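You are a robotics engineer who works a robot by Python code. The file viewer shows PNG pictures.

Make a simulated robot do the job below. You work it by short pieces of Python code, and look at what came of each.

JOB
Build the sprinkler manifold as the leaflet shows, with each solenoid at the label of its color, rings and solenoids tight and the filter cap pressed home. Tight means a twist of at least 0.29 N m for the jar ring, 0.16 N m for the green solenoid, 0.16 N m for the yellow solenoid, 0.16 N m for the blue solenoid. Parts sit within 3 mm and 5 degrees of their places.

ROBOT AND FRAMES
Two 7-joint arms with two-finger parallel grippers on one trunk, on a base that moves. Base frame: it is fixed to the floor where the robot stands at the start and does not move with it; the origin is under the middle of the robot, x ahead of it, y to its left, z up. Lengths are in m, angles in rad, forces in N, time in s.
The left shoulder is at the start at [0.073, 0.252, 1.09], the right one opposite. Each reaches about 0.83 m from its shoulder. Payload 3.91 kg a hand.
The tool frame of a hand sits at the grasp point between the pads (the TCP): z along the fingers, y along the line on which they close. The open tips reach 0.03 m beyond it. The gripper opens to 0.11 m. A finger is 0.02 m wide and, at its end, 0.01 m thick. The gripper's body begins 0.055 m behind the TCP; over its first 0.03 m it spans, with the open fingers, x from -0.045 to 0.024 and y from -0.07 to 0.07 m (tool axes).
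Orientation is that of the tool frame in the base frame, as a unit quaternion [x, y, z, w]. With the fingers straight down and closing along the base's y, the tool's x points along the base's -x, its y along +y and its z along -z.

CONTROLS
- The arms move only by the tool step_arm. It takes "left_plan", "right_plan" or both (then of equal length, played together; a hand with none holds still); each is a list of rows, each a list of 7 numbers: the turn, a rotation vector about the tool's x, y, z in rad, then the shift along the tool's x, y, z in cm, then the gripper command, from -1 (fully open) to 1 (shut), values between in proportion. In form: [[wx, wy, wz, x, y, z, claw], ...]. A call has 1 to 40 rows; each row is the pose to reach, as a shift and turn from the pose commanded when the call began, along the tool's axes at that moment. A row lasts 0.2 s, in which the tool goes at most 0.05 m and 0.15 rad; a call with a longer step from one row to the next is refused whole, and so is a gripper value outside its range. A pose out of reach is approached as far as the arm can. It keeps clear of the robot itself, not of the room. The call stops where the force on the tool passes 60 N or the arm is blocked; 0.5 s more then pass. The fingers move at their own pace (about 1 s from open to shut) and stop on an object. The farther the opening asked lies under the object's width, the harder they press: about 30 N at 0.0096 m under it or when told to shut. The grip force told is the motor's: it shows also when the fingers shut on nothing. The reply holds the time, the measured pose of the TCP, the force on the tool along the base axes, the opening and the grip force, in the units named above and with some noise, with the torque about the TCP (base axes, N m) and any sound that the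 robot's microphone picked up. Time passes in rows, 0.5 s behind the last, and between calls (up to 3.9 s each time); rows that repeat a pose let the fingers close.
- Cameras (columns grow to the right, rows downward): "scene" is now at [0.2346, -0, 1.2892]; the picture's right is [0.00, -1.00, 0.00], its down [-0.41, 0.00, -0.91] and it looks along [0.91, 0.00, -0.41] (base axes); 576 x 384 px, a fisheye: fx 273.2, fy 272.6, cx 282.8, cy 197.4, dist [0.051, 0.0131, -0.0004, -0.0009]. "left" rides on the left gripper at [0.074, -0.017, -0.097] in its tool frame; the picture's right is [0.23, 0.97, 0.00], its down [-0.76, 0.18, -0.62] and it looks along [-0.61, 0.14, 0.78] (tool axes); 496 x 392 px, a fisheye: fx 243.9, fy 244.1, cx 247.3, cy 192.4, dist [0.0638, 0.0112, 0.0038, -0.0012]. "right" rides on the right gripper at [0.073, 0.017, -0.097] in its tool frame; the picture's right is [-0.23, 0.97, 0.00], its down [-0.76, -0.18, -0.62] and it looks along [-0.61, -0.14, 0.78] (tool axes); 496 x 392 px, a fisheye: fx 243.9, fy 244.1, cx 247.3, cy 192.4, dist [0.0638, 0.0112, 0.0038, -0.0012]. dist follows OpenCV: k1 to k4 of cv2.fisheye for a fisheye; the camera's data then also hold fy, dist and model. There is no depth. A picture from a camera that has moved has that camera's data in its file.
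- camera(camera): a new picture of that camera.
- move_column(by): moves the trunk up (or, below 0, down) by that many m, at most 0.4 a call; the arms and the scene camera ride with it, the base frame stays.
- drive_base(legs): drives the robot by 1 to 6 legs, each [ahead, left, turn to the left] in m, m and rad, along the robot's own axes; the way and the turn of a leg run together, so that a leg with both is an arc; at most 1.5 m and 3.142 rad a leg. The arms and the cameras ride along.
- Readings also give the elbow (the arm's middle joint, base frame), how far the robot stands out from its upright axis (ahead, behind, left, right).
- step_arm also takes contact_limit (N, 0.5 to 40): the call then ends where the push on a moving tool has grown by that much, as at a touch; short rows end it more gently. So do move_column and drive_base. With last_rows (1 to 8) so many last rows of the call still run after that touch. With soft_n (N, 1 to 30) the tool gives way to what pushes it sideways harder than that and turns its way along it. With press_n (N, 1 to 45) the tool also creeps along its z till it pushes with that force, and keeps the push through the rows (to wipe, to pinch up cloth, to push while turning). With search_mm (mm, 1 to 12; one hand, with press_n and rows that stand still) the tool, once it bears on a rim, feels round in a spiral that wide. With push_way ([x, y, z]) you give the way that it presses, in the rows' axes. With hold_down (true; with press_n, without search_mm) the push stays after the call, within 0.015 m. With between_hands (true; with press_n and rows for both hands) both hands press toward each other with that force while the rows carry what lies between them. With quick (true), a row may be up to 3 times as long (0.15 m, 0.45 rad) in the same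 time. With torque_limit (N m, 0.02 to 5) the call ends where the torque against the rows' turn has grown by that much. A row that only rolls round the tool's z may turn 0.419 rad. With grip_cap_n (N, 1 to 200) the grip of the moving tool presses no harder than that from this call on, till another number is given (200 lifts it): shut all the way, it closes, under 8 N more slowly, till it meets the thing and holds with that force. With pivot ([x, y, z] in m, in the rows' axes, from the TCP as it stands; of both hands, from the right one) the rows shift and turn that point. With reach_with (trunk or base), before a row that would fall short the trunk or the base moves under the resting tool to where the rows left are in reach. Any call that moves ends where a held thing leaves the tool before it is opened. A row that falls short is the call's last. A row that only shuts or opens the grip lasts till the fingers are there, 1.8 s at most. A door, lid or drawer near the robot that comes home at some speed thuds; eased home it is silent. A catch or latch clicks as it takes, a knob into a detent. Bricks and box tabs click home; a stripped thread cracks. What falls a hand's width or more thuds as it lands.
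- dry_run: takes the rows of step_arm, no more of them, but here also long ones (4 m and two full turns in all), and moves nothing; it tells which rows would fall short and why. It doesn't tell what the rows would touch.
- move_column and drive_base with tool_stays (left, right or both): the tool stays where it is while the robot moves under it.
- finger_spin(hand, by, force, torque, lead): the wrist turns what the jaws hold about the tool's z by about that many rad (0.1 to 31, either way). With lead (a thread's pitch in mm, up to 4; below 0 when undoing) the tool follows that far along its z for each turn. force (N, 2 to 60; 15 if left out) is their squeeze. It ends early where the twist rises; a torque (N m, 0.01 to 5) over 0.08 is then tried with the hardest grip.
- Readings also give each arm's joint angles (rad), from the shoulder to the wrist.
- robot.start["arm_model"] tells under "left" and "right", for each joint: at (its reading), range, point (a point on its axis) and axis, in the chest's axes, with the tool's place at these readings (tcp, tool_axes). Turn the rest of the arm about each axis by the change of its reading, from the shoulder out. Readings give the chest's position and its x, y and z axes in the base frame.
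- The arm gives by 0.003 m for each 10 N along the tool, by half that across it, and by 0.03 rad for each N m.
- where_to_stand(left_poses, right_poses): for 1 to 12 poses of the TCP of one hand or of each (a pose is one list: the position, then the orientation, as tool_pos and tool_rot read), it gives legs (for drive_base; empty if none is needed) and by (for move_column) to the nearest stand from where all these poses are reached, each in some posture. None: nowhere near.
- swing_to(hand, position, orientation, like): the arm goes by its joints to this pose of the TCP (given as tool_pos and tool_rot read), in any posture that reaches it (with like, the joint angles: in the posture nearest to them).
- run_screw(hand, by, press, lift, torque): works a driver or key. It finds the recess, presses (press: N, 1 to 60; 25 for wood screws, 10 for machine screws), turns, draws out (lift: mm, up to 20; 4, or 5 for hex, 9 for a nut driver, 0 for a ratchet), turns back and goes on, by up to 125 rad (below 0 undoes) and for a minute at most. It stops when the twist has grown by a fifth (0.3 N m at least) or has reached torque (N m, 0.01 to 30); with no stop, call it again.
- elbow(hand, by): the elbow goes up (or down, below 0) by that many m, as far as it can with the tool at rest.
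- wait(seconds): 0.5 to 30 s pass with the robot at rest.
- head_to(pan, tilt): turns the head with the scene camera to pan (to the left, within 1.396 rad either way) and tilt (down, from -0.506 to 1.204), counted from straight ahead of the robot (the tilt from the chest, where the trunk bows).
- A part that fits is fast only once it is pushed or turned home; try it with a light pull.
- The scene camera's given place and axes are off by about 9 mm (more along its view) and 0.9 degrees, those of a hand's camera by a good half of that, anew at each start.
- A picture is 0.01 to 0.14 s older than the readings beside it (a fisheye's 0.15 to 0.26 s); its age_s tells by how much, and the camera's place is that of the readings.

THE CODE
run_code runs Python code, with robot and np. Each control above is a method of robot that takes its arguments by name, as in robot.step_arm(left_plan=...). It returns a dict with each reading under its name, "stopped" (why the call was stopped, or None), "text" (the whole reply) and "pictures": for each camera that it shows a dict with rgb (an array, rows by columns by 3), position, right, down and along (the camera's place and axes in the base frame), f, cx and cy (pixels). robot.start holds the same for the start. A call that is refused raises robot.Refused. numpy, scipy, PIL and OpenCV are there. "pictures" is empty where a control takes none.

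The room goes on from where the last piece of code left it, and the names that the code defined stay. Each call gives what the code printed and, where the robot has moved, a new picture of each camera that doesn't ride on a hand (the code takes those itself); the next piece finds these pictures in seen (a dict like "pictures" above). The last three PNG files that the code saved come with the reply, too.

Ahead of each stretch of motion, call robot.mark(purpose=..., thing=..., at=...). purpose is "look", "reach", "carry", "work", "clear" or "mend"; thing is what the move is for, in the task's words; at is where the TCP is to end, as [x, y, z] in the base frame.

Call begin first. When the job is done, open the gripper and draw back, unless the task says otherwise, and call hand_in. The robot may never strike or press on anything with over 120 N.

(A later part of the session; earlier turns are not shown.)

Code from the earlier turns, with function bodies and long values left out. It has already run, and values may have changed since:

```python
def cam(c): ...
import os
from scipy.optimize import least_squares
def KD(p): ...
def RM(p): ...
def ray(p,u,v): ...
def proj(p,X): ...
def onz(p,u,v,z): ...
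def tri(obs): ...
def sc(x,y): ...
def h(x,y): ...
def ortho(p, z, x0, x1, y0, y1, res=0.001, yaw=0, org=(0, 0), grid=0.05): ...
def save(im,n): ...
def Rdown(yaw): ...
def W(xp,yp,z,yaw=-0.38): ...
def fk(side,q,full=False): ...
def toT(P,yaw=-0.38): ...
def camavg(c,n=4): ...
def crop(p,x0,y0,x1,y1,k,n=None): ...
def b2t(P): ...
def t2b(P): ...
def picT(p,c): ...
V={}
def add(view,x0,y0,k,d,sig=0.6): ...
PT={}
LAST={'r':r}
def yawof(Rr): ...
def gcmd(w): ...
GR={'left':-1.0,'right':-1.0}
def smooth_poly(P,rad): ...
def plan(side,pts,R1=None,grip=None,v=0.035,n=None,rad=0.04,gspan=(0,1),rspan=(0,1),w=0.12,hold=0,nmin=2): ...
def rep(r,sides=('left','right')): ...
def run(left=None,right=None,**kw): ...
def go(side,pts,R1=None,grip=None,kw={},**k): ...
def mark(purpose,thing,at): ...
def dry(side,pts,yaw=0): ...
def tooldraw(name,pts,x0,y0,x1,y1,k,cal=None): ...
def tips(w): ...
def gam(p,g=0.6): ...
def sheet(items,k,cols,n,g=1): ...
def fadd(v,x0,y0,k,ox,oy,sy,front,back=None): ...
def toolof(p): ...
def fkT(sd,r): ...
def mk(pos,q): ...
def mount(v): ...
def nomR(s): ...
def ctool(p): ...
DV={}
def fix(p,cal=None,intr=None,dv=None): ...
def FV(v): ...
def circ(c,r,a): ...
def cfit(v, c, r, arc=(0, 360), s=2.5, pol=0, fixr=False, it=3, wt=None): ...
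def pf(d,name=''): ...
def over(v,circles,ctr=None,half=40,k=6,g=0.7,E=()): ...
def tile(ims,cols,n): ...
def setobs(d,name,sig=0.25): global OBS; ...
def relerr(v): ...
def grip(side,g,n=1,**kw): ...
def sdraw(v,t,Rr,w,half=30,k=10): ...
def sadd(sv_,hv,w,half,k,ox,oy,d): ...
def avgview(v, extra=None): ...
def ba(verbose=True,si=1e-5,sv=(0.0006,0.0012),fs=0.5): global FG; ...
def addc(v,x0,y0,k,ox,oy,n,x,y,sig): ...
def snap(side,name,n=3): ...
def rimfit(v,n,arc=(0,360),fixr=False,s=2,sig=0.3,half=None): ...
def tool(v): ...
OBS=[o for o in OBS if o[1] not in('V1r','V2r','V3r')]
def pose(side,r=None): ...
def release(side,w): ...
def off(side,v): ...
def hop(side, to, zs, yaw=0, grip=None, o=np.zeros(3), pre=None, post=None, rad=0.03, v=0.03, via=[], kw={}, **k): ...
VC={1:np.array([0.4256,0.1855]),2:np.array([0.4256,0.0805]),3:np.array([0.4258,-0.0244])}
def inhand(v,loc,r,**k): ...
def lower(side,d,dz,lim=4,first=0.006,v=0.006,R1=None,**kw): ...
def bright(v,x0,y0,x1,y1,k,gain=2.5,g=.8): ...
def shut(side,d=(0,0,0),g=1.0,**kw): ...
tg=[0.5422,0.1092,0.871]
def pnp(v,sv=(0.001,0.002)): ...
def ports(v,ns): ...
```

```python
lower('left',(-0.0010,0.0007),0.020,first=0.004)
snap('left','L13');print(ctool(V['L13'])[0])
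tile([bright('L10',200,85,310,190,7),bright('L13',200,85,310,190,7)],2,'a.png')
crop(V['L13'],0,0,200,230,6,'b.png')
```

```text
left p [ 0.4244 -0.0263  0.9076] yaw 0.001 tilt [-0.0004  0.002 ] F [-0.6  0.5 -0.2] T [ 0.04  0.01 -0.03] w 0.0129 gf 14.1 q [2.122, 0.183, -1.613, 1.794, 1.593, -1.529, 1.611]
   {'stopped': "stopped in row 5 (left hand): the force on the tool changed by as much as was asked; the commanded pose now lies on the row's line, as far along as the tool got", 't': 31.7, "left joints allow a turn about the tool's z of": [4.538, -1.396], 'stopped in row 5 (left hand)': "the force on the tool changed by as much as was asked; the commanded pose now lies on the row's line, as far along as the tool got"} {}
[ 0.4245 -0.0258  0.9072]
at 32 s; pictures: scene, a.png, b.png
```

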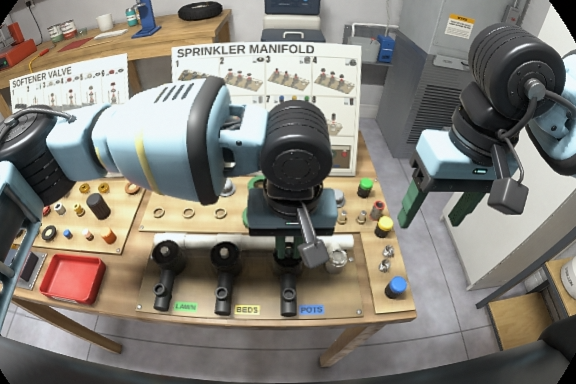

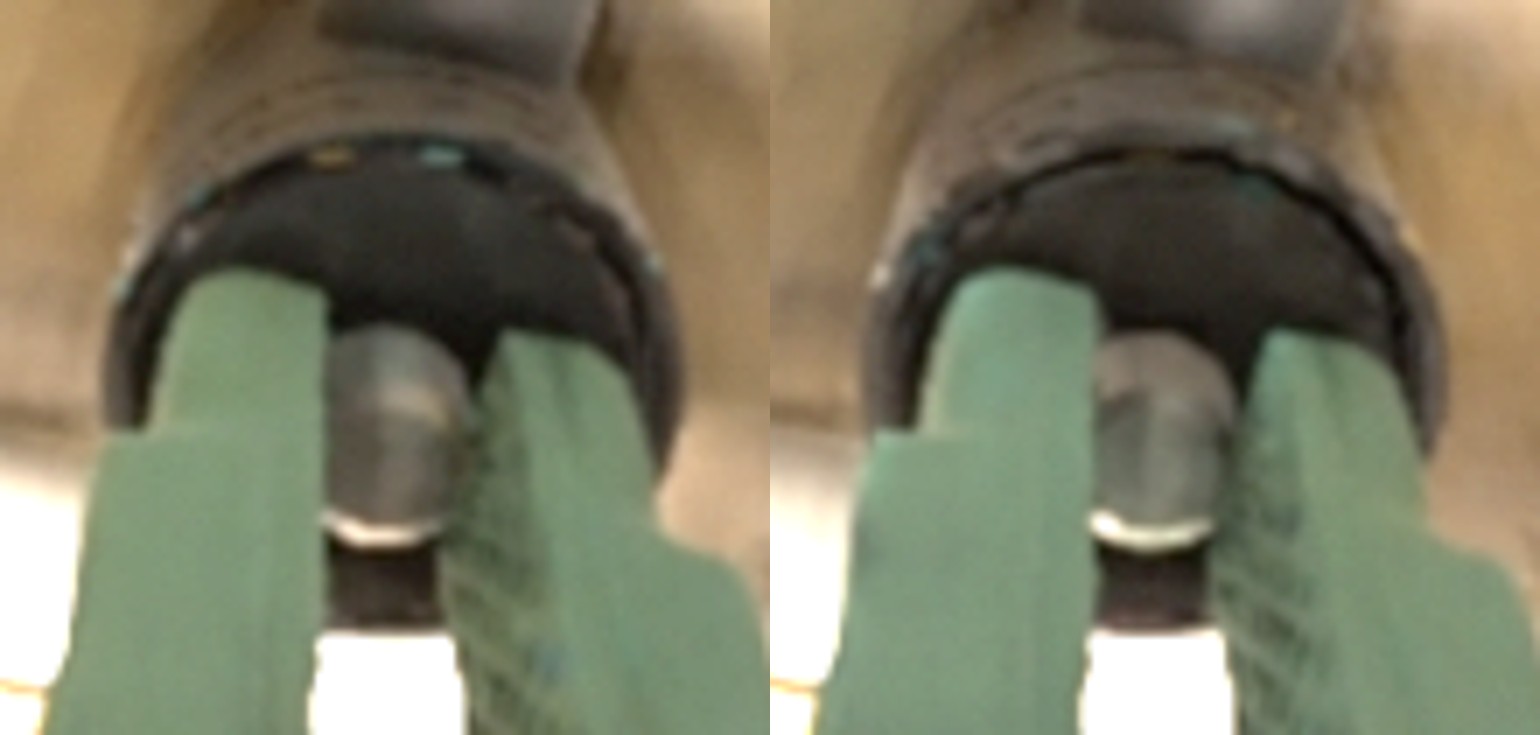

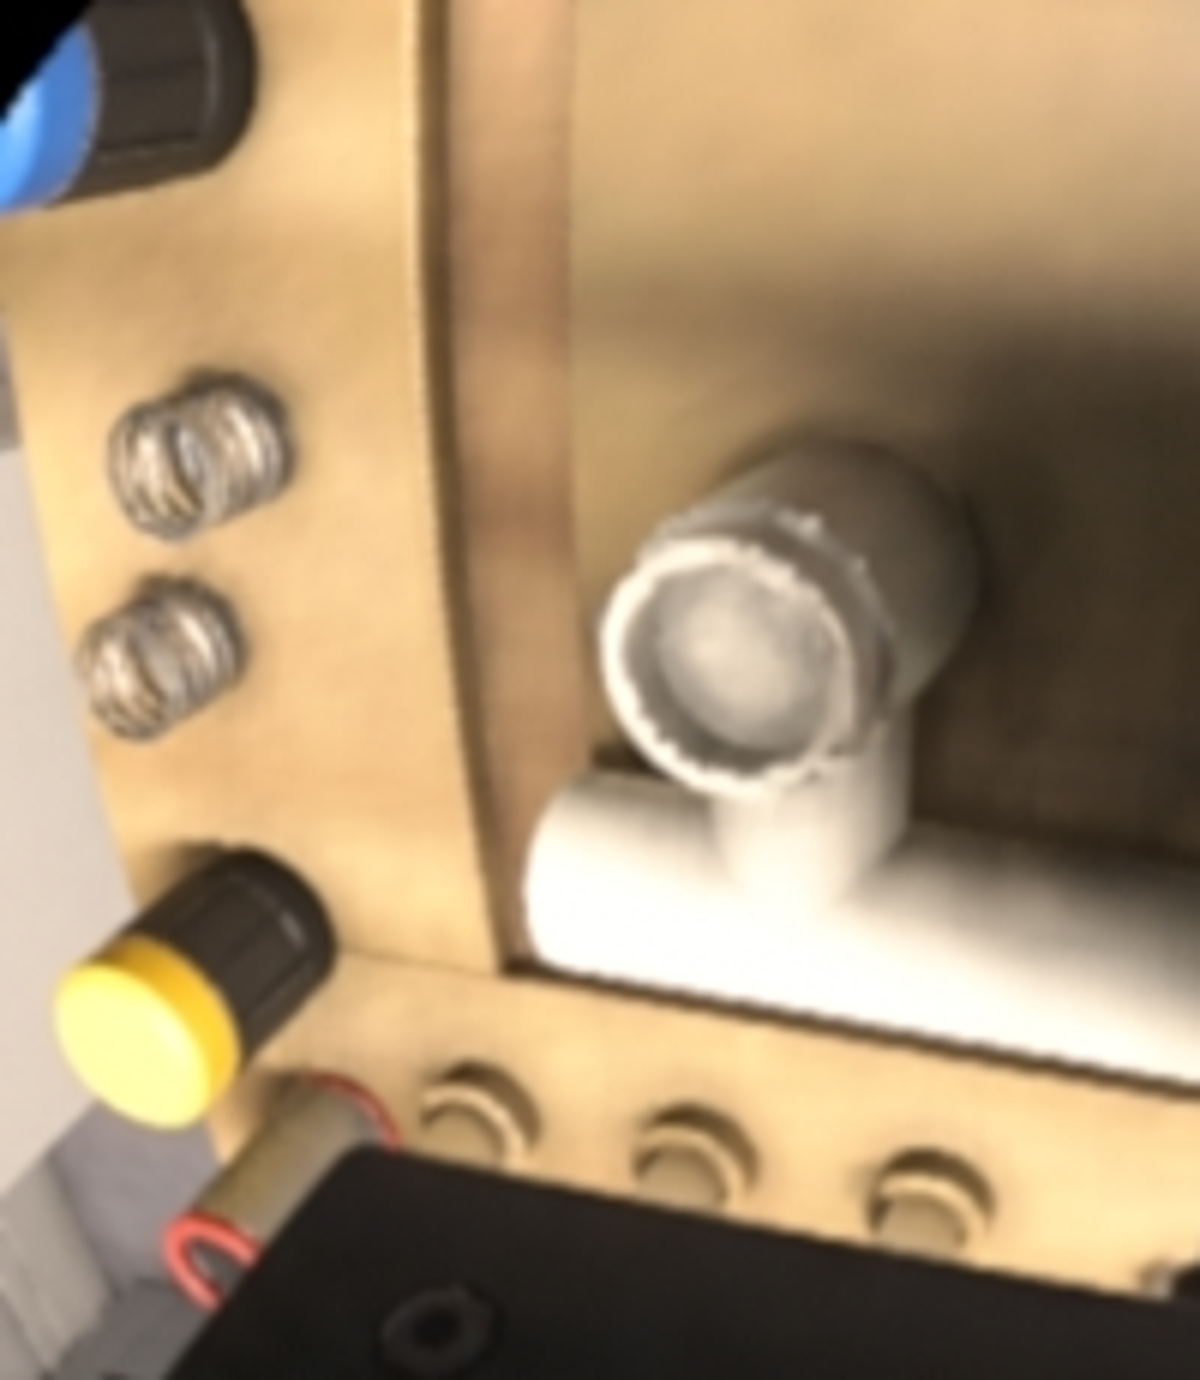

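```python
ports('L13',['O3']);add('L13',0,0,6,dict(F=(729,668),yel=(133,1046)),.6);pnp('L13')
ZB=0.827
g={'Sp1':onz(FV('L1'),415/3,192/3,ZB+.01),'Sp2':onz(FV('R2'),764/3,358/3,ZB+.012),'Sp3':onz(FV('R2'),783/3,279/3,ZB+.012)}
print(g)
ims=[]
for n,vs in(('Sp1',['L2','L9','L7','R2']),('Sp2',['R2','L12','L13','S3']),('Sp3',['R2','L12','L13','S3'])):
    for v in vs:
        c=g[n].copy();c[2]=ZB
        ims.append(over(v,[(c,0.0095),(c+[0,0,.02],0.0095)],ctr=c+[0,0,.01],half=20,k=10,g=.8))
tile(ims,4,'a.png')
```

```text
O3 L13 c [ 0.3602 -0.0251  0.8616] r 7.56 rms 0.14 n 72/72
L13 dv [ 0.4  0.8 -1.6  2.   0.8 -2.4] res {'O3': [0.1, 0.2], 'F': [-2.6, -3.0], 'yel': [1.1, -0.3]}
  tool [ 0.4249 -0.0249  0.9056] z [-0.0006  0.0029 -1.    ] yaw -0.002
{'Sp1': array([ 0.5371, -0.0478,  0.837 ]), 'Sp2': array([ 0.4455, -0.2143,  0.839 ]), 'Sp3': array([ 0.4159, -0.2005,  0.839 ])}
at 32 s; pictures: a.png
```

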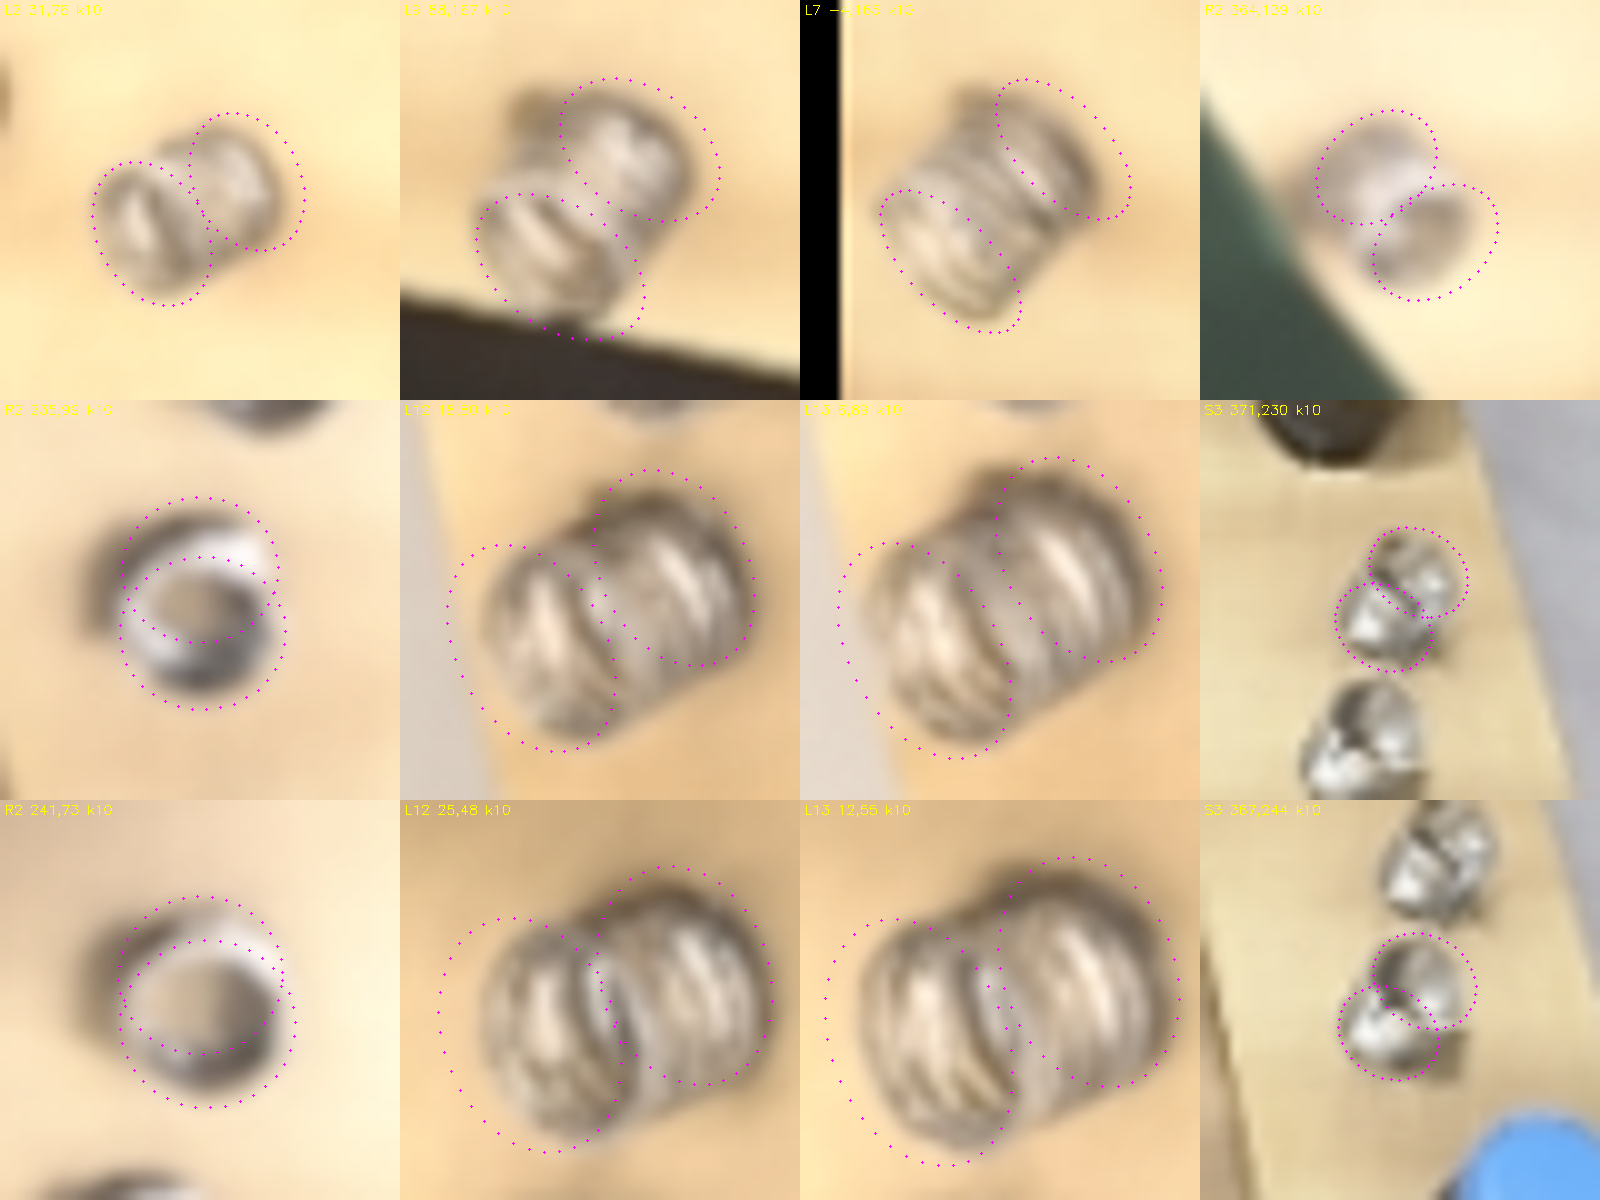

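```python
def addt(v,n,x0,y0,k,x,y,tile_=400,sig=.5): add(v,x0,y0,k,{n:(x%tile_,y%tile_)},sig)
def org(v,c,half):
    u=proj(FV(v),c);return int(round(u[0]))-half,int(round(u[1]))-half
for n,vs,xy in(('Sp1',['L2','L9','L7','R2'],[(190,208),(587,208),(985,205),(1397,205)]),('Sp2',['R2','L12','L13','S3'],[(200,605),(618,618),(1013,610),(1400,600)]),('Sp3',['R2','L12','L13','S3'],[(208,1003),(628,1015),(1020,1012),(1405,1008)])):
    for v,(x,y) in zip(vs,xy):
        c=g[n].copy();c[2]=ZB+.01;addt(v,n,*org(v,c,20),10,x,y)
OBS=[o for o in OBS if not(o[1]=='F' and o[0] in('L13','L12'))]
ba(['Sp1','Sp2','Sp3','K1','P1','P2','P3','V1','V2','V3','O1','O2','O3'])
mark('clear','diaphragm',pose('left')[0]);release('left',0.022)
tg=[*PT['Sp1'][:2],0.8625]
mark('reach','spring',tg)
hop('left',tg,0.935,0,gcmd(0.032))
snap('left','L14');t,Rr=tool('L14');print(t)
c=np.array([*PT['Sp1'][:2],ZB])
crop(gam(V['L14'],.8),0,0,496,280,3,'b.png')
tile([over('L14',[(c,0.0085),(c+[0,0,.017],0.0085)],half=45,k=10,g=0.7)],1,'a.png')
```

```text
scene [  6.8   3.1 -12.5  -5.4  18.9  -1.8] +- [1.  1.2 0.9 2.1 2.  1.4] int [-0. -0. -0.]
left [-4.2  6.7  8.6 -4.4  1.5 -1.2] +- [0.3 0.6 0.9 1.9 1.6 1.3] int [ 0. -0. -0.]
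right [  1.2   0.8  11.2 -14.1  -7.7   1.3] +- [0.3 0.6 0.9 2.  1.7 1.3] int [ 0.  0. -0.]
cost 123.6 base [ 0.0013 -0.0002 -0.0001] finger [0.0094 0.0005 0.0294 0.0192]
rms {'L0': 0.34, 'L1': 0.34, 'L12': 0.31, 'L13': 0.23, 'L2': 0.18, 'L3': 0.16, 'L4': 0.2, 'L6': 0.15, 'L7': 0.18, 'L9': 0.28, 'R0': 0.4, 'R1': 0.29, 'R2': 0.23, 'S0': 0.34, 'S1': 0.24, 'S3': 0.29}
finger rms 0.528945930430956 0.24511188771123982 touch [0.9396]
K1 [0.4259 0.1858 0.8763] [0.8 1.7 1.8]
O1 [0.3603 0.1856 0.8623] [0.5 0.4 1.2]
O2 [0.3604 0.0805 0.8632] [0.4 0.4 1.2]
O3 [ 0.3605 -0.0245  0.8624] [0.5 0.4 1.3]
P1 [ 0.5246 -0.0956  0.8546] [0.8 0.6 1.3]
P2 [ 0.5255 -0.1363  0.8524] [1.  0.7 1.4]
P3 [ 0.5252 -0.1758  0.8531] [0.8 0.6 1.3]
Sp1 [ 0.5364 -0.0492  0.8381] [0.8 0.6 1.2]
Sp2 [ 0.4464 -0.2144  0.8367] [0.8 0.8 1.5]
Sp3 [ 0.4165 -0.2001  0.8367] [0.7 0.7 1.4]
V1 [0.4252 0.1854 0.8651] [0.5 0.4 1.3]
V2 [0.4252 0.0807 0.8651] [0.5 0.4 1.1]
V3 [ 0.4255 -0.0241  0.8645] [0.6 0.4 1.2]
left p [ 0.4244 -0.0263  0.9076] yaw 0.001 tilt [-0.0004  0.002 ] F [-0.2 -0.1 -0.8] T [-0.03  0.02  0.02] w 0.0217 gf 0.1 q [2.122, 0.183, -1.613, 1.794, 1.593, -1.529, 1.611]
   {'stopped': None, 't': 32.3, "left joints allow a turn about the tool's z of": [4.538, -1.396]} {'left_mean force': [-0.04, 0.08, -0.04], 'right_mean force': [0.39, -0.11, 0.04]}
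left p [ 0.5349 -0.0492  0.8741] yaw -0.001 tilt [0.0154 0.0136] F [-3.3  0.8 27.5] T [ 0.66 -0.12  0.06] w 0.0319 gf 1.0 q [2.061, 0.024, -1.649, 1.267, 1.552, -1.494, 1.246]
   {'stopped': None, 't': 34.6, "left joints allow a turn about the tool's z of": [4.189, -1.745]} {}
[ 0.5356 -0.0484  0.8738]
at 35 s; pictures: scene, b.png, a.png
```

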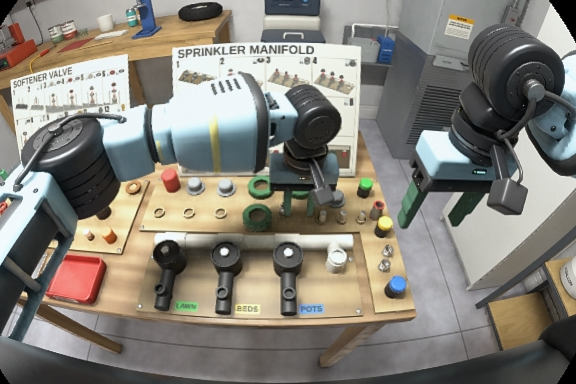

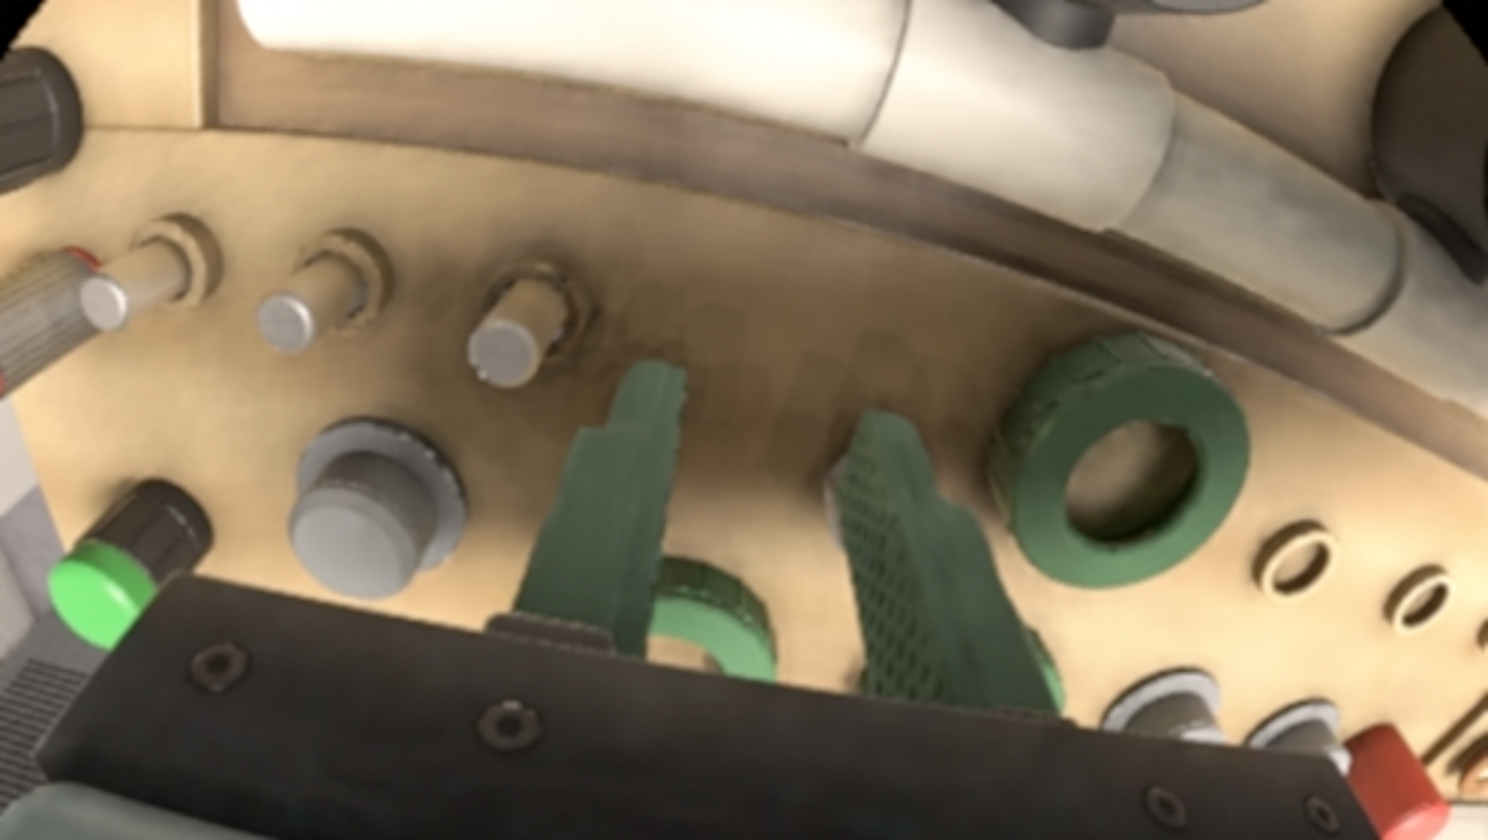

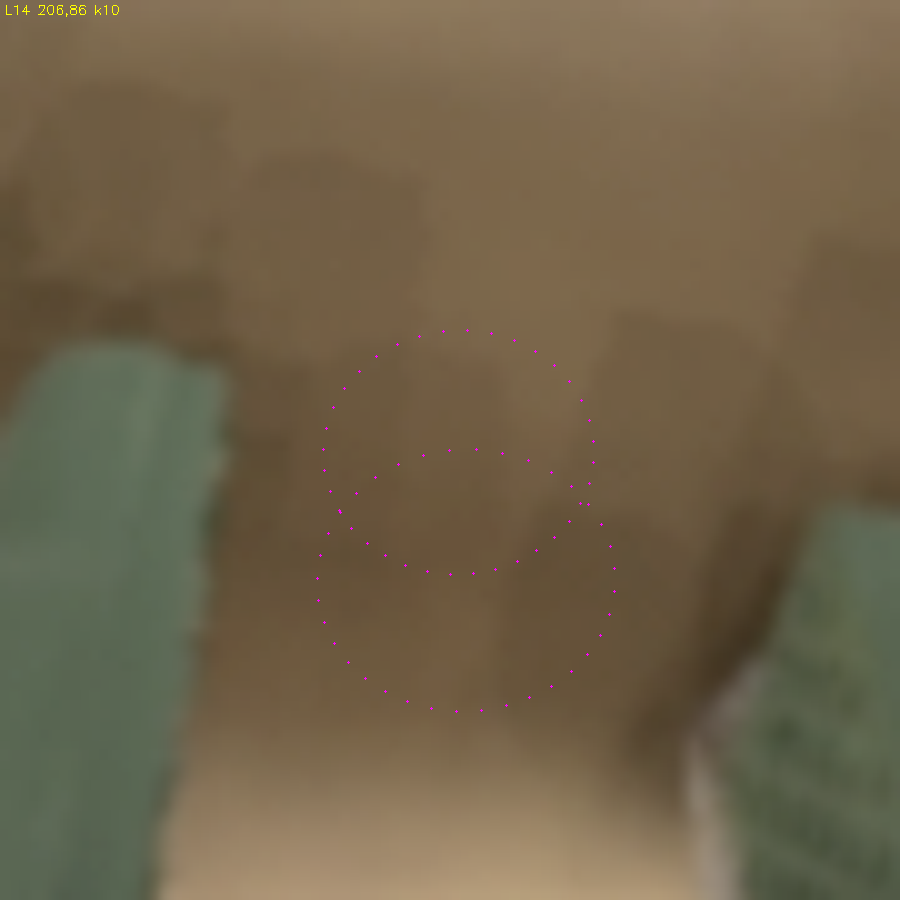

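```python
c=np.array([*PT['Sp1'][:2],ZB])
snap('scene','S6');snap('right','R4')
ims=[over(v,[(c,0.0085),(c+[0,0,.017],0.0085)],ctr=c+[0,0,.01],half=25,k=10,g=.8) for v in('L11','L12','L13','S5','S6','R4')]
tile(ims,3,'a.png')
print(sorted(os.listdir('pics'))[-12:])
```

```text
['136_scene.json', '136_scene.png', '137_scene.json', '137_scene.png', '138_scene.json', '138_scene.png', '139_right.json', '139_right.png', '140_right.json', '140_right.png', '141_right.json', '141_right.png']
at 35 s; pictures: a.png
```

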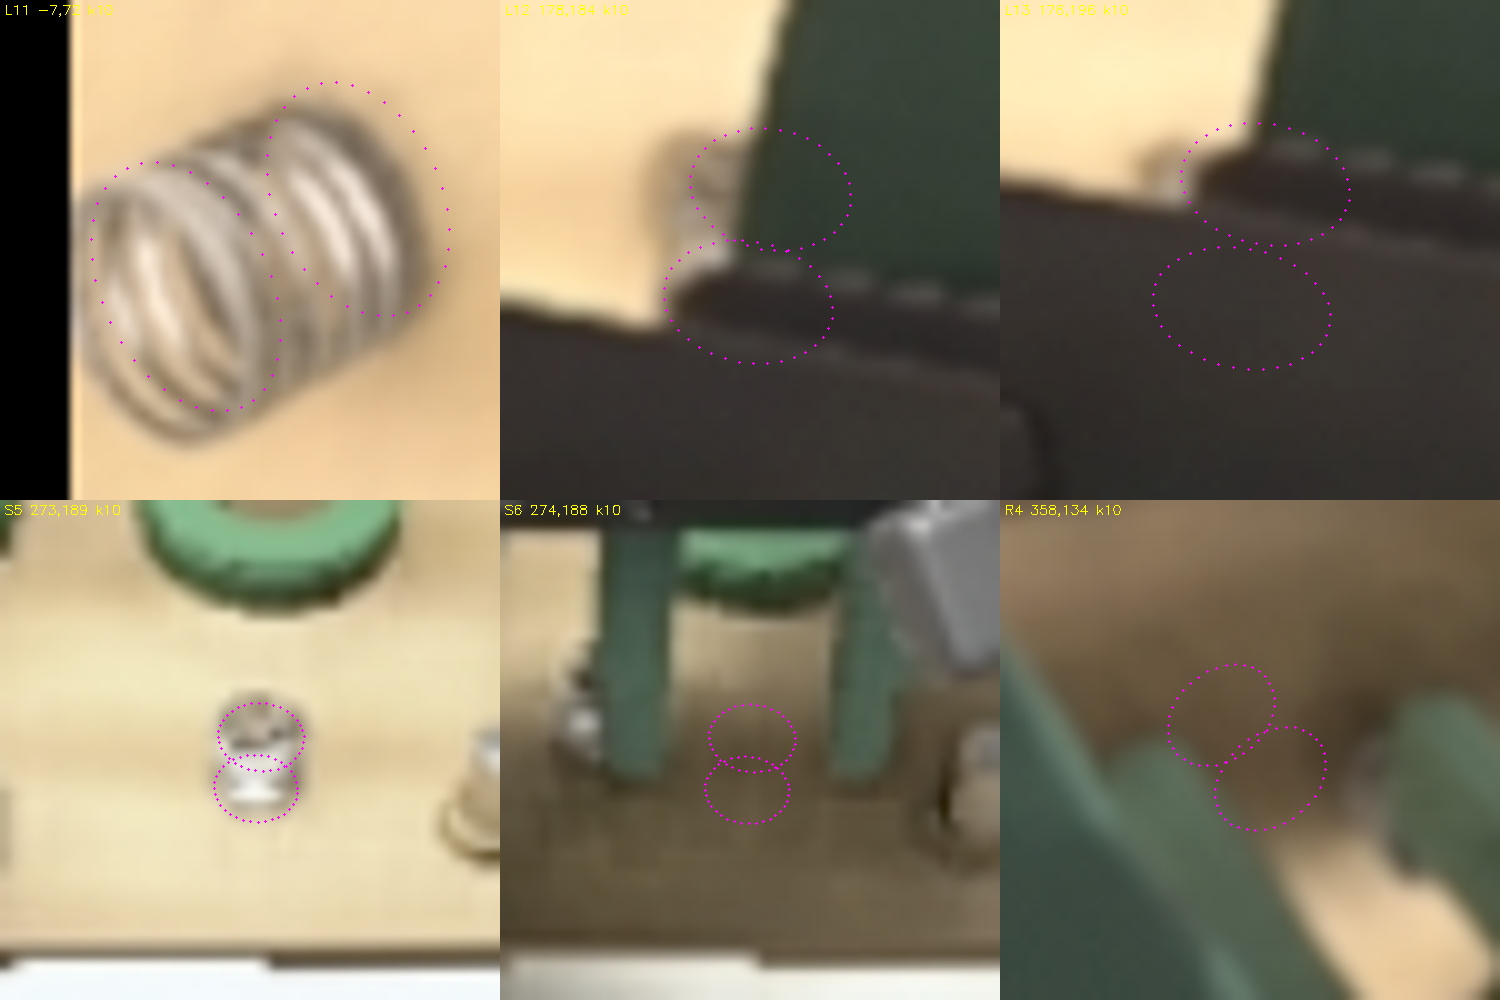

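```python
mark('mend','spring',[0.551,-0.021,0.8625])
p0,_=pose('left')
go('left',[[p0[0],p0[1],0.90],[0.551,-0.021,0.903]],-0.35,gcmd(0.03),rad=0.012,v=0.015,rspan=(0.4,1))
snap('left','L15');t,Rr=tool('L15');print(t)
crop(gam(V['L15'],.8),0,0,496,280,3,'b.png')
c=np.array([0.551,-0.021,ZB])
tile([over('L15',[(c,0.0085),(c+[0,0,.017],0.0085)],half=35,k=12,g=0.7)],1,'a.png')
```

```text
left p [ 0.5548 -0.0187  0.8896] yaw -0.348 tilt [-0.0135 -0.0126] F [0.5 0.2 0.3] T [-0.02 -0.01 -0.03] w 0.031 gf 0.0 q [2.065, 0.101, -1.599, 1.267, 1.576, -1.529, 0.819]
   {'stopped': None, 't': 36.6, "left joints allow a turn about the tool's z of": [3.665, -2.094]} {}
[ 0.5542 -0.0182  0.8895]
at 37 s; pictures: scene, b.png, a.png
```

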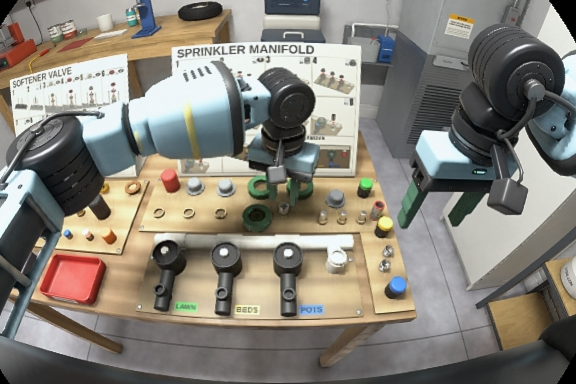

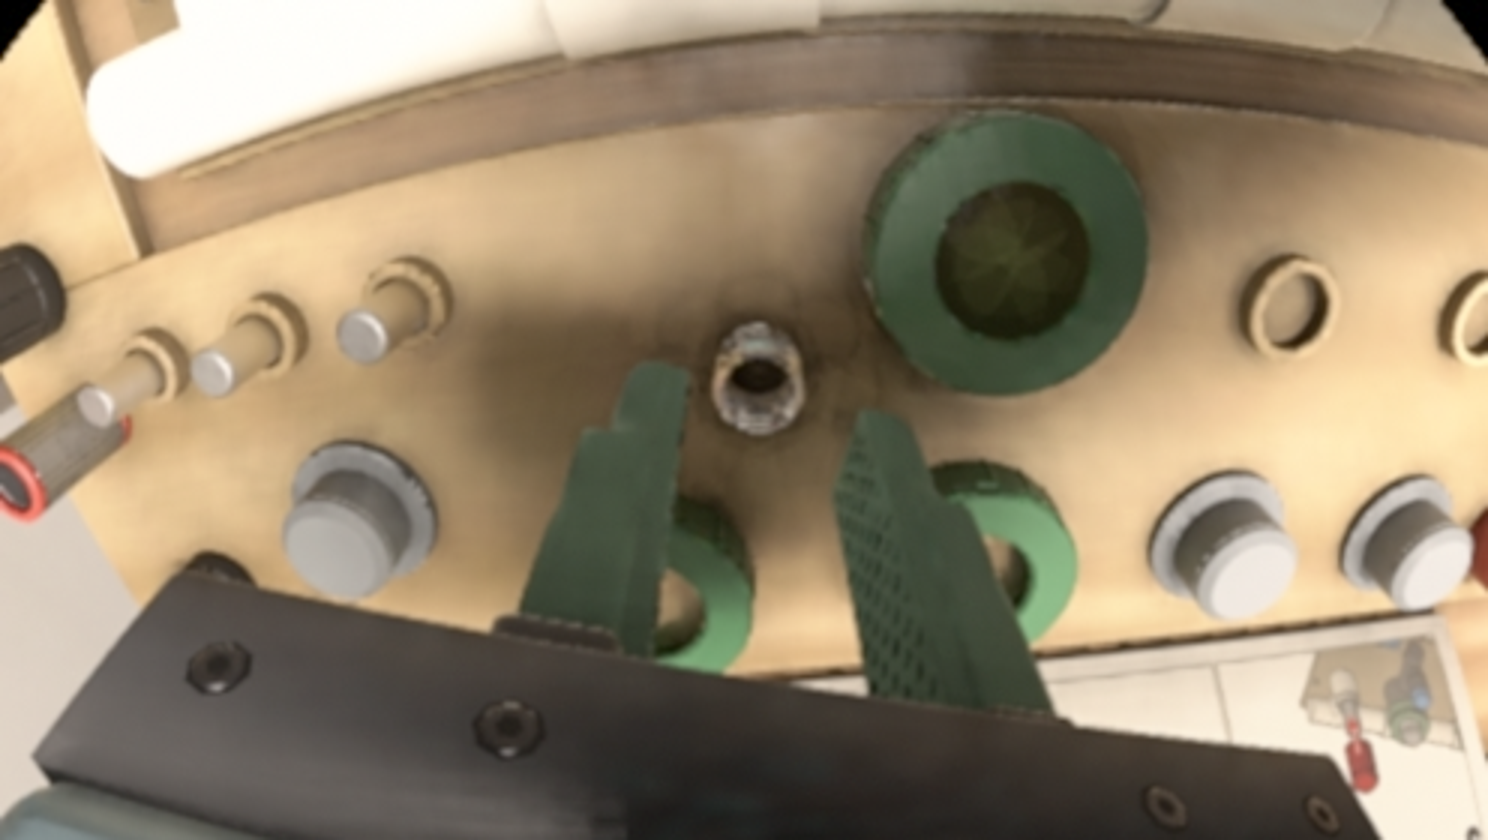

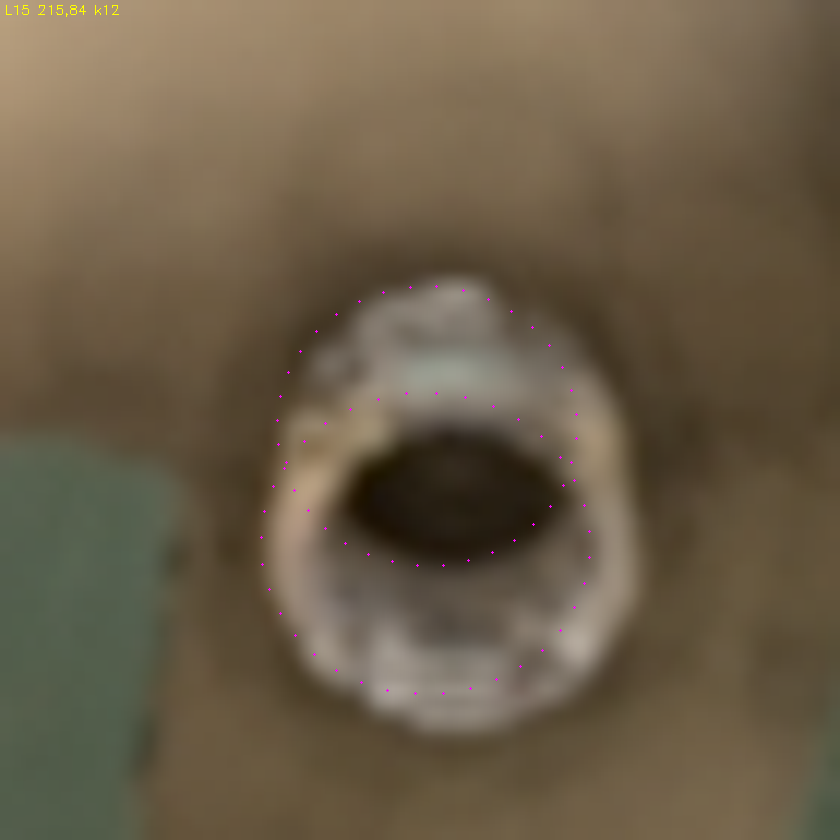

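```python
add('L15',0,0,3,dict(P1=(361,336),P2=(211,371),P3=(97,405),G1=(1011,262),B3=(337,548),B2=(1247,574),B1=(1437,572)),0.7)
t,Rr=pnp('L15')
c=onz(FV('L15'),215+453/12-.5,84+508/12-.5,ZB+0.0087);print(c)
tg=np.array([c[0],c[1],0.8625])-off('left','L15')
mark('reach','spring',tg)
go('left',[tg+[0,0,0.017],tg],-0.35,kw=dict(contact_limit=5),v=0.012,rad=0.005,rspan=(0,0.5))
snap('left','L16');t,Rr=tool('L16');print(t)
c=t+Rr.apply([0,0,0]);c[2]=ZB
tile([over('L16',[(c,0.0096),(c+[0,0,.0175],0.0096)],half=40,k=10,g=0.7)],1,'a.png')
```

```text
L15 dv [ 0.3  0.1 -0.7 -2.1  0.3  6.9] res {'P1': [-1.0, 0.3], 'P2': [1.1, 0.6], 'P3': [0.5, -0.2], 'G1': [0.2, -1.7], 'B3': [-0.1, 1.2], 'B2': [1.1, 0.3], 'B1': [-2.4, -1.3]}
  tool [ 0.5545 -0.0179  0.8888] z [-0.0155 -0.0153 -0.9998] yaw -0.341
[ 0.5524 -0.0194  0.8357]
left p [ 0.5518 -0.0184  0.8636] yaw -0.346 tilt [ 0.0001 -0.002 ] F [-0.1 -0.2 -0.1] T [-0.01 -0.02  0.  ] w 0.031 gf 0.1 q [2.04, 0.096, -1.649, 1.278, 1.548, -1.473, 0.838]
   {'stopped': None, 't': 38.0, "left joints allow a turn about the tool's z of": [3.84, -2.094]} {}
[ 0.5518 -0.019   0.8634]
at 38 s; pictures: scene, a.png
```

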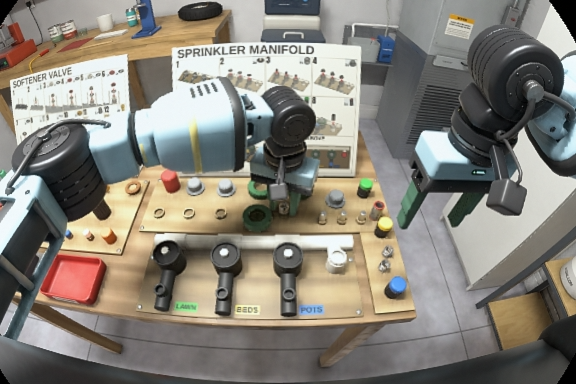

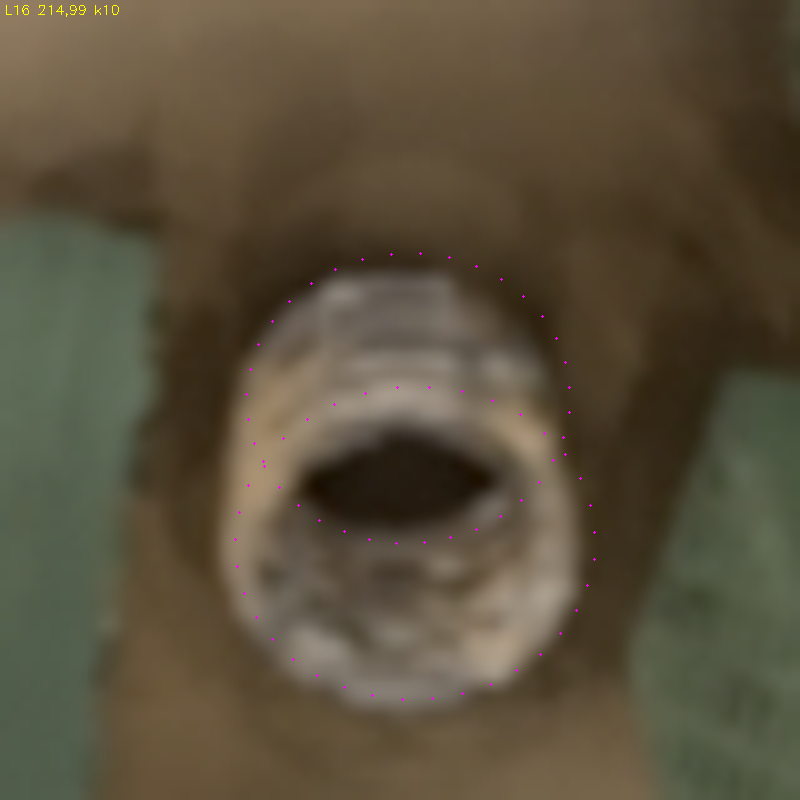

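```python
shut('left')
snap('left','L17');zS=np.mean([ctool(V[v])[0][2] for v in('L16','L17')]);print(zS)
assert 0.016<LAST['r']['left_grip_width']<0.021
mark('carry','spring',[*VC[1],0.909])
hop('left',[0.425,0.1855,0.932],0.945,0)
snap('left','L18');ports('L18',['O1'])
crop(gam(V['L18'],.7),0,0,496,280,3,'a.png')
tile([bright('L17',215,95,300,190,8,2),bright('L18',215,95,300,190,8,2)],2,'b.png')
```

```text
left p [ 0.5516 -0.0185  0.8636] yaw -0.348 tilt [ 0.0022 -0.0039] F [-0.3  0.1  0.4] T [0.   0.02 0.01] w 0.0184 gf 13.9 q [2.04, 0.096, -1.649, 1.278, 1.548, -1.473, 0.838]
   {'stopped': None, 't': 39.2, "left joints allow a turn about the tool's z of": [3.84, -2.094]} {'left_mean force': [-0.1, 0.11, -0.06], 'right_mean force': [0.08, -0.11, -0.1]}
0.8634057078647296
left p [0.4249 0.1836 0.9335] yaw -0.001 tilt [-0.0067  0.0026] F [-0.9 -0.3  0. ] T [-0.   -0.02  0.01] w 0.0184 gf 14.0 q [2.155, 0.817, -1.581, 2.147, 1.635, -1.583, 1.328]
   {'stopped': None, 't': 42.5, "left joints allow a turn about the tool's z of": [4.189, -1.571]} {}
O1 L18 c [0.361  0.1863 0.8623] r 7.37 rms 0.14 n 72/72
at 43 s; pictures: scene, a.png, b.png
```

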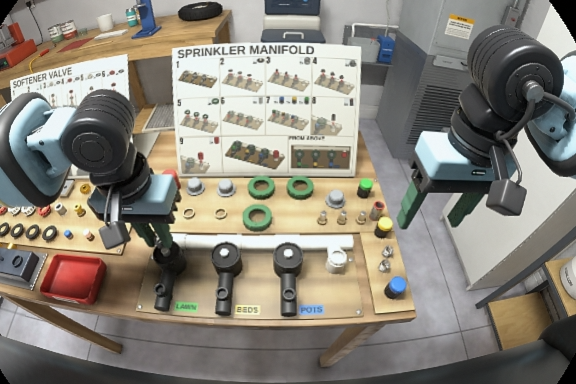

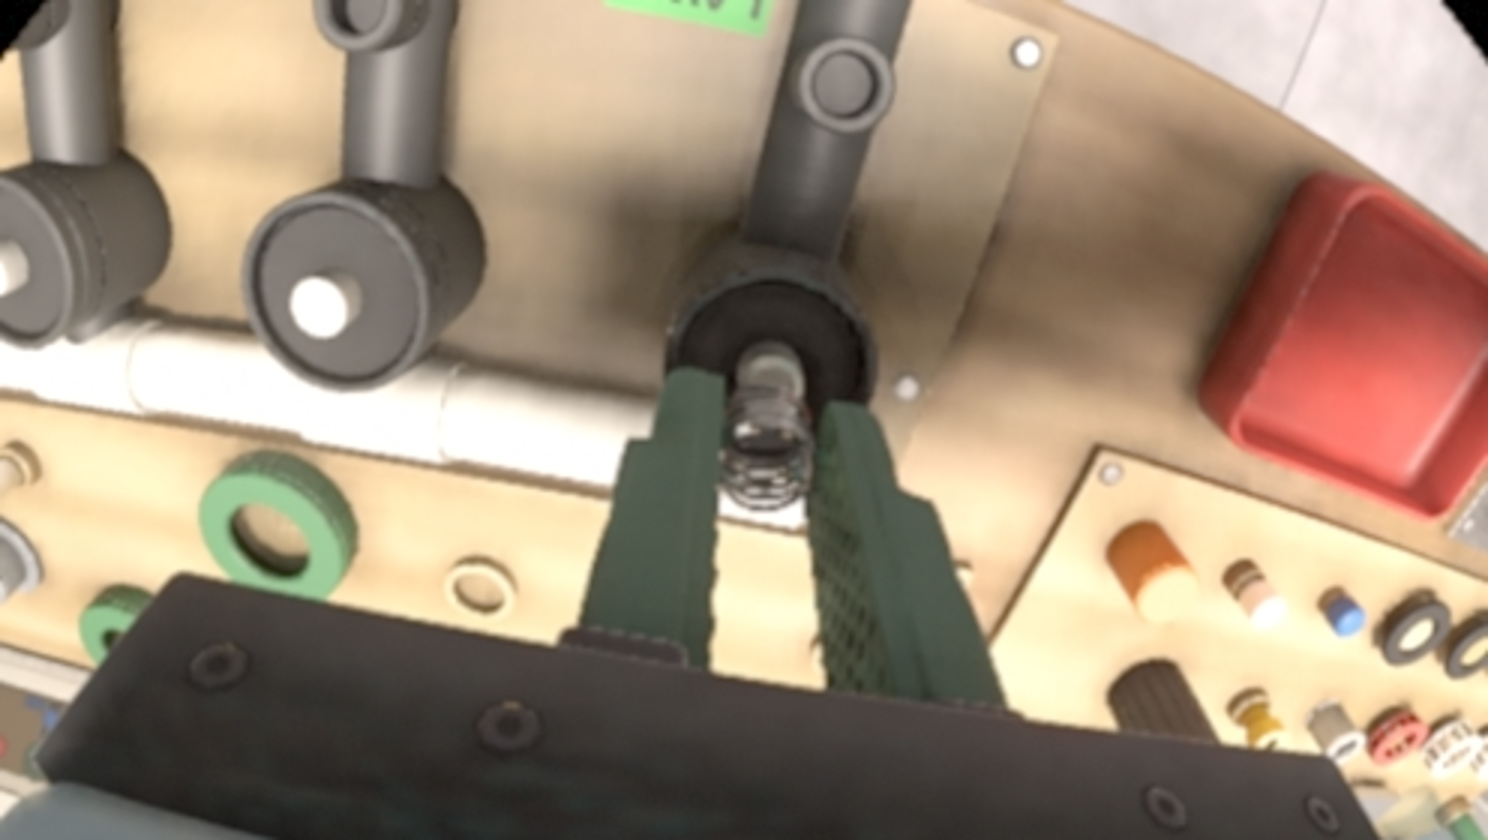

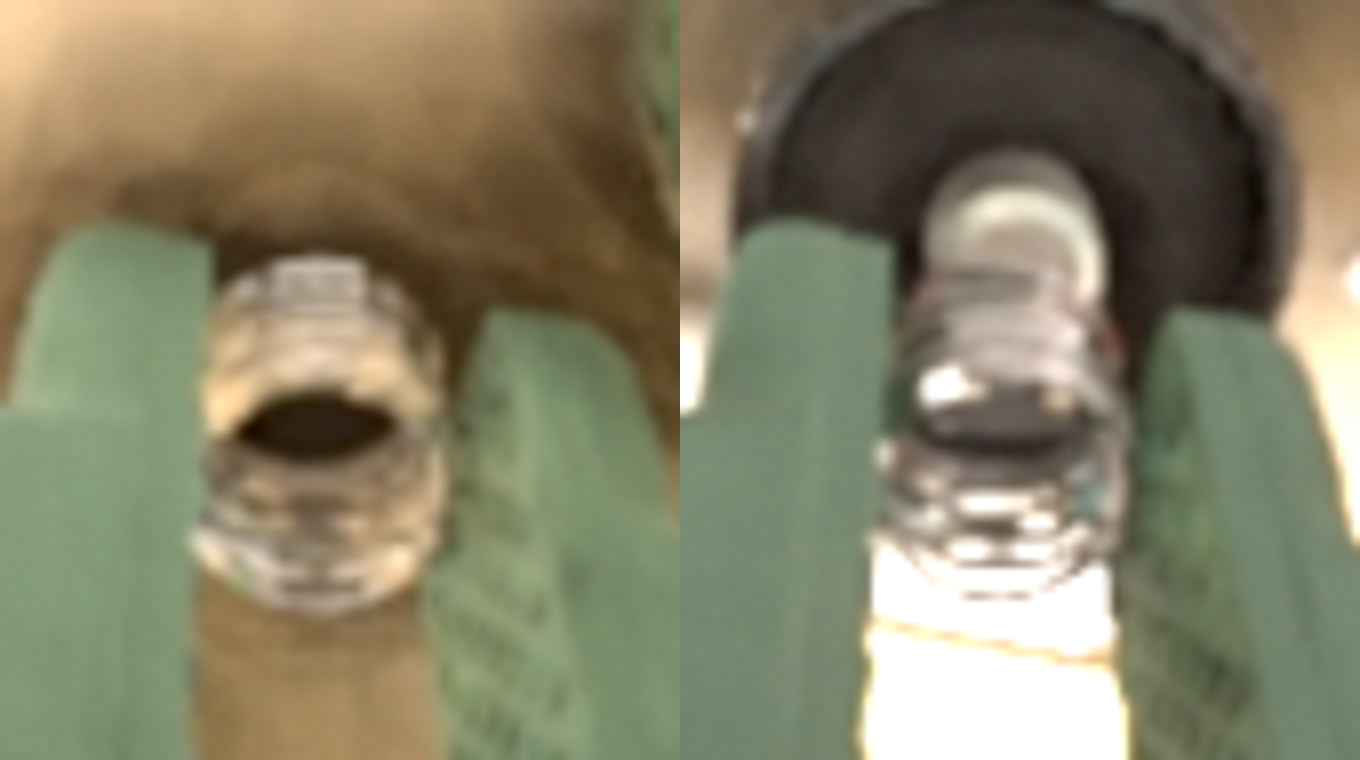

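```python
add('L18',0,0,3,dict(sBFL=(1026,52),sBBL=(906,387),sO1=(1110,473),K2=(319,306),G1=(268,535)),0.4)
OBS=[o for o in OBS if not(o[1]=='K1' and o[0]=='L12')]
add('L12',0,0,3,dict(K1=(1406,579)),.6)
ba(['K1','K2','O1','V1','V2'])
t,Rr=tool('L18');print(t,Rr.apply([0,0,1]))
def loc_of(v,u,w,zt):
    # point on the ray whose tool z is zt, in tool axes
    p=FV(v);t,Rr=tool(v);o=Rr.inv().apply(p['position']-t);d=Rr.inv().apply(ray(p,u,w));return o+d*(zt-o[2])/d[2]
loc=loc_of('L17',215+322.5/8-.5,95+437.5/8-.5,0.0278);print('spring in hand',loc)
ims=[]
k1=np.array([.4253,.1855,.873])
d1=pf(cfit('L18',k1,0.007,pol=-1,s=3,arc=(100,260),fixr=True),'boss base')
d2=pf(cfit('L18',k1,0.0215,pol=0,s=2,arc=(100,260)),'disc')
d3=pf(cfit('L18',[*PT['K2'][:2],0.884],0.007,pol=-1,s=3),'K2')
sp=t+Rr.apply([loc[0],loc[1],.0365])
print('spring bottom',sp)
tile([over('L18',[(d1['c'],0.007),(d1['c']+[0,0,.011],0.007),(d2['c'],d2['r'])],half=40,k=10,g=.5,E=[d1['E'],d2['E']]),over('L18',[(sp,0.0096),(sp+[0,0,.0175],0.0096)],half=40,k=10,g=.6)],2,'a.png')
```

```text
scene [  6.7   3.4 -12.7  -4.6  19.3  -1.8] +- [1.  1.1 0.9 2.1 1.9 1.4] int [-0. -0. -0.]
left [-4.1  6.7  8.5 -5.   0.7 -2.2] +- [0.2 0.6 0.9 1.8 1.5 1.2] int [-0. -0. -0.]
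right [  1.2   0.8  11.2 -14.6  -8.    1.4] +- [0.3 0.6 0.9 1.9 1.6 1.3] int [ 0.  0. -0.]
cost 142.0 base [ 0.0015 -0.0003 -0.    ] finger [0.0094 0.0005 0.0294 0.0193]
rms {'L0': 0.33, 'L1': 0.37, 'L12': 0.29, 'L13': 0.25, 'L15': 0.7, 'L18': 0.21, 'L2': 0.2, 'L3': 0.15, 'L4': 0.2, 'L6': 0.16, 'L7': 0.17, 'L9': 0.31, 'R0': 0.41, 'R1': 0.29, 'R2': 0.25, 'S0': 0.33, 'S1': 0.22, 'S3': 0.3}
finger rms 0.5369591830102128 0.2578540399764717 touch [0.8901]
K1 [0.4254 0.1843 0.8781] [0.9 1.8 2. ]
K2 [0.4263 0.0804 0.8767] [0.5 0.4 1.1]
O1 [0.3605 0.1857 0.862 ] [0.4 0.4 1.2]
V1 [0.4254 0.1854 0.8651] [0.5 0.4 1.3]
V2 [0.4254 0.0808 0.865 ] [0.5 0.4 1.1]
[0.4247 0.1831 0.9339] [-0.0052  0.002  -1.    ]
spring in hand [-0.0022  0.0007  0.0278]
boss base L18 c [0.4273 0.1865 0.873 ] r 7.00 rms 0.29 n 28/32
disc L18 c [0.4251 0.1856 0.873 ] r 22.18 rms 0.19 n 31/32
K2 L18 c [0.4264 0.0785 0.884 ] r 6.95 rms 0.43 n 17/72
spring bottom [0.4267 0.1839 0.8974]
at 43 s; pictures: a.png
```

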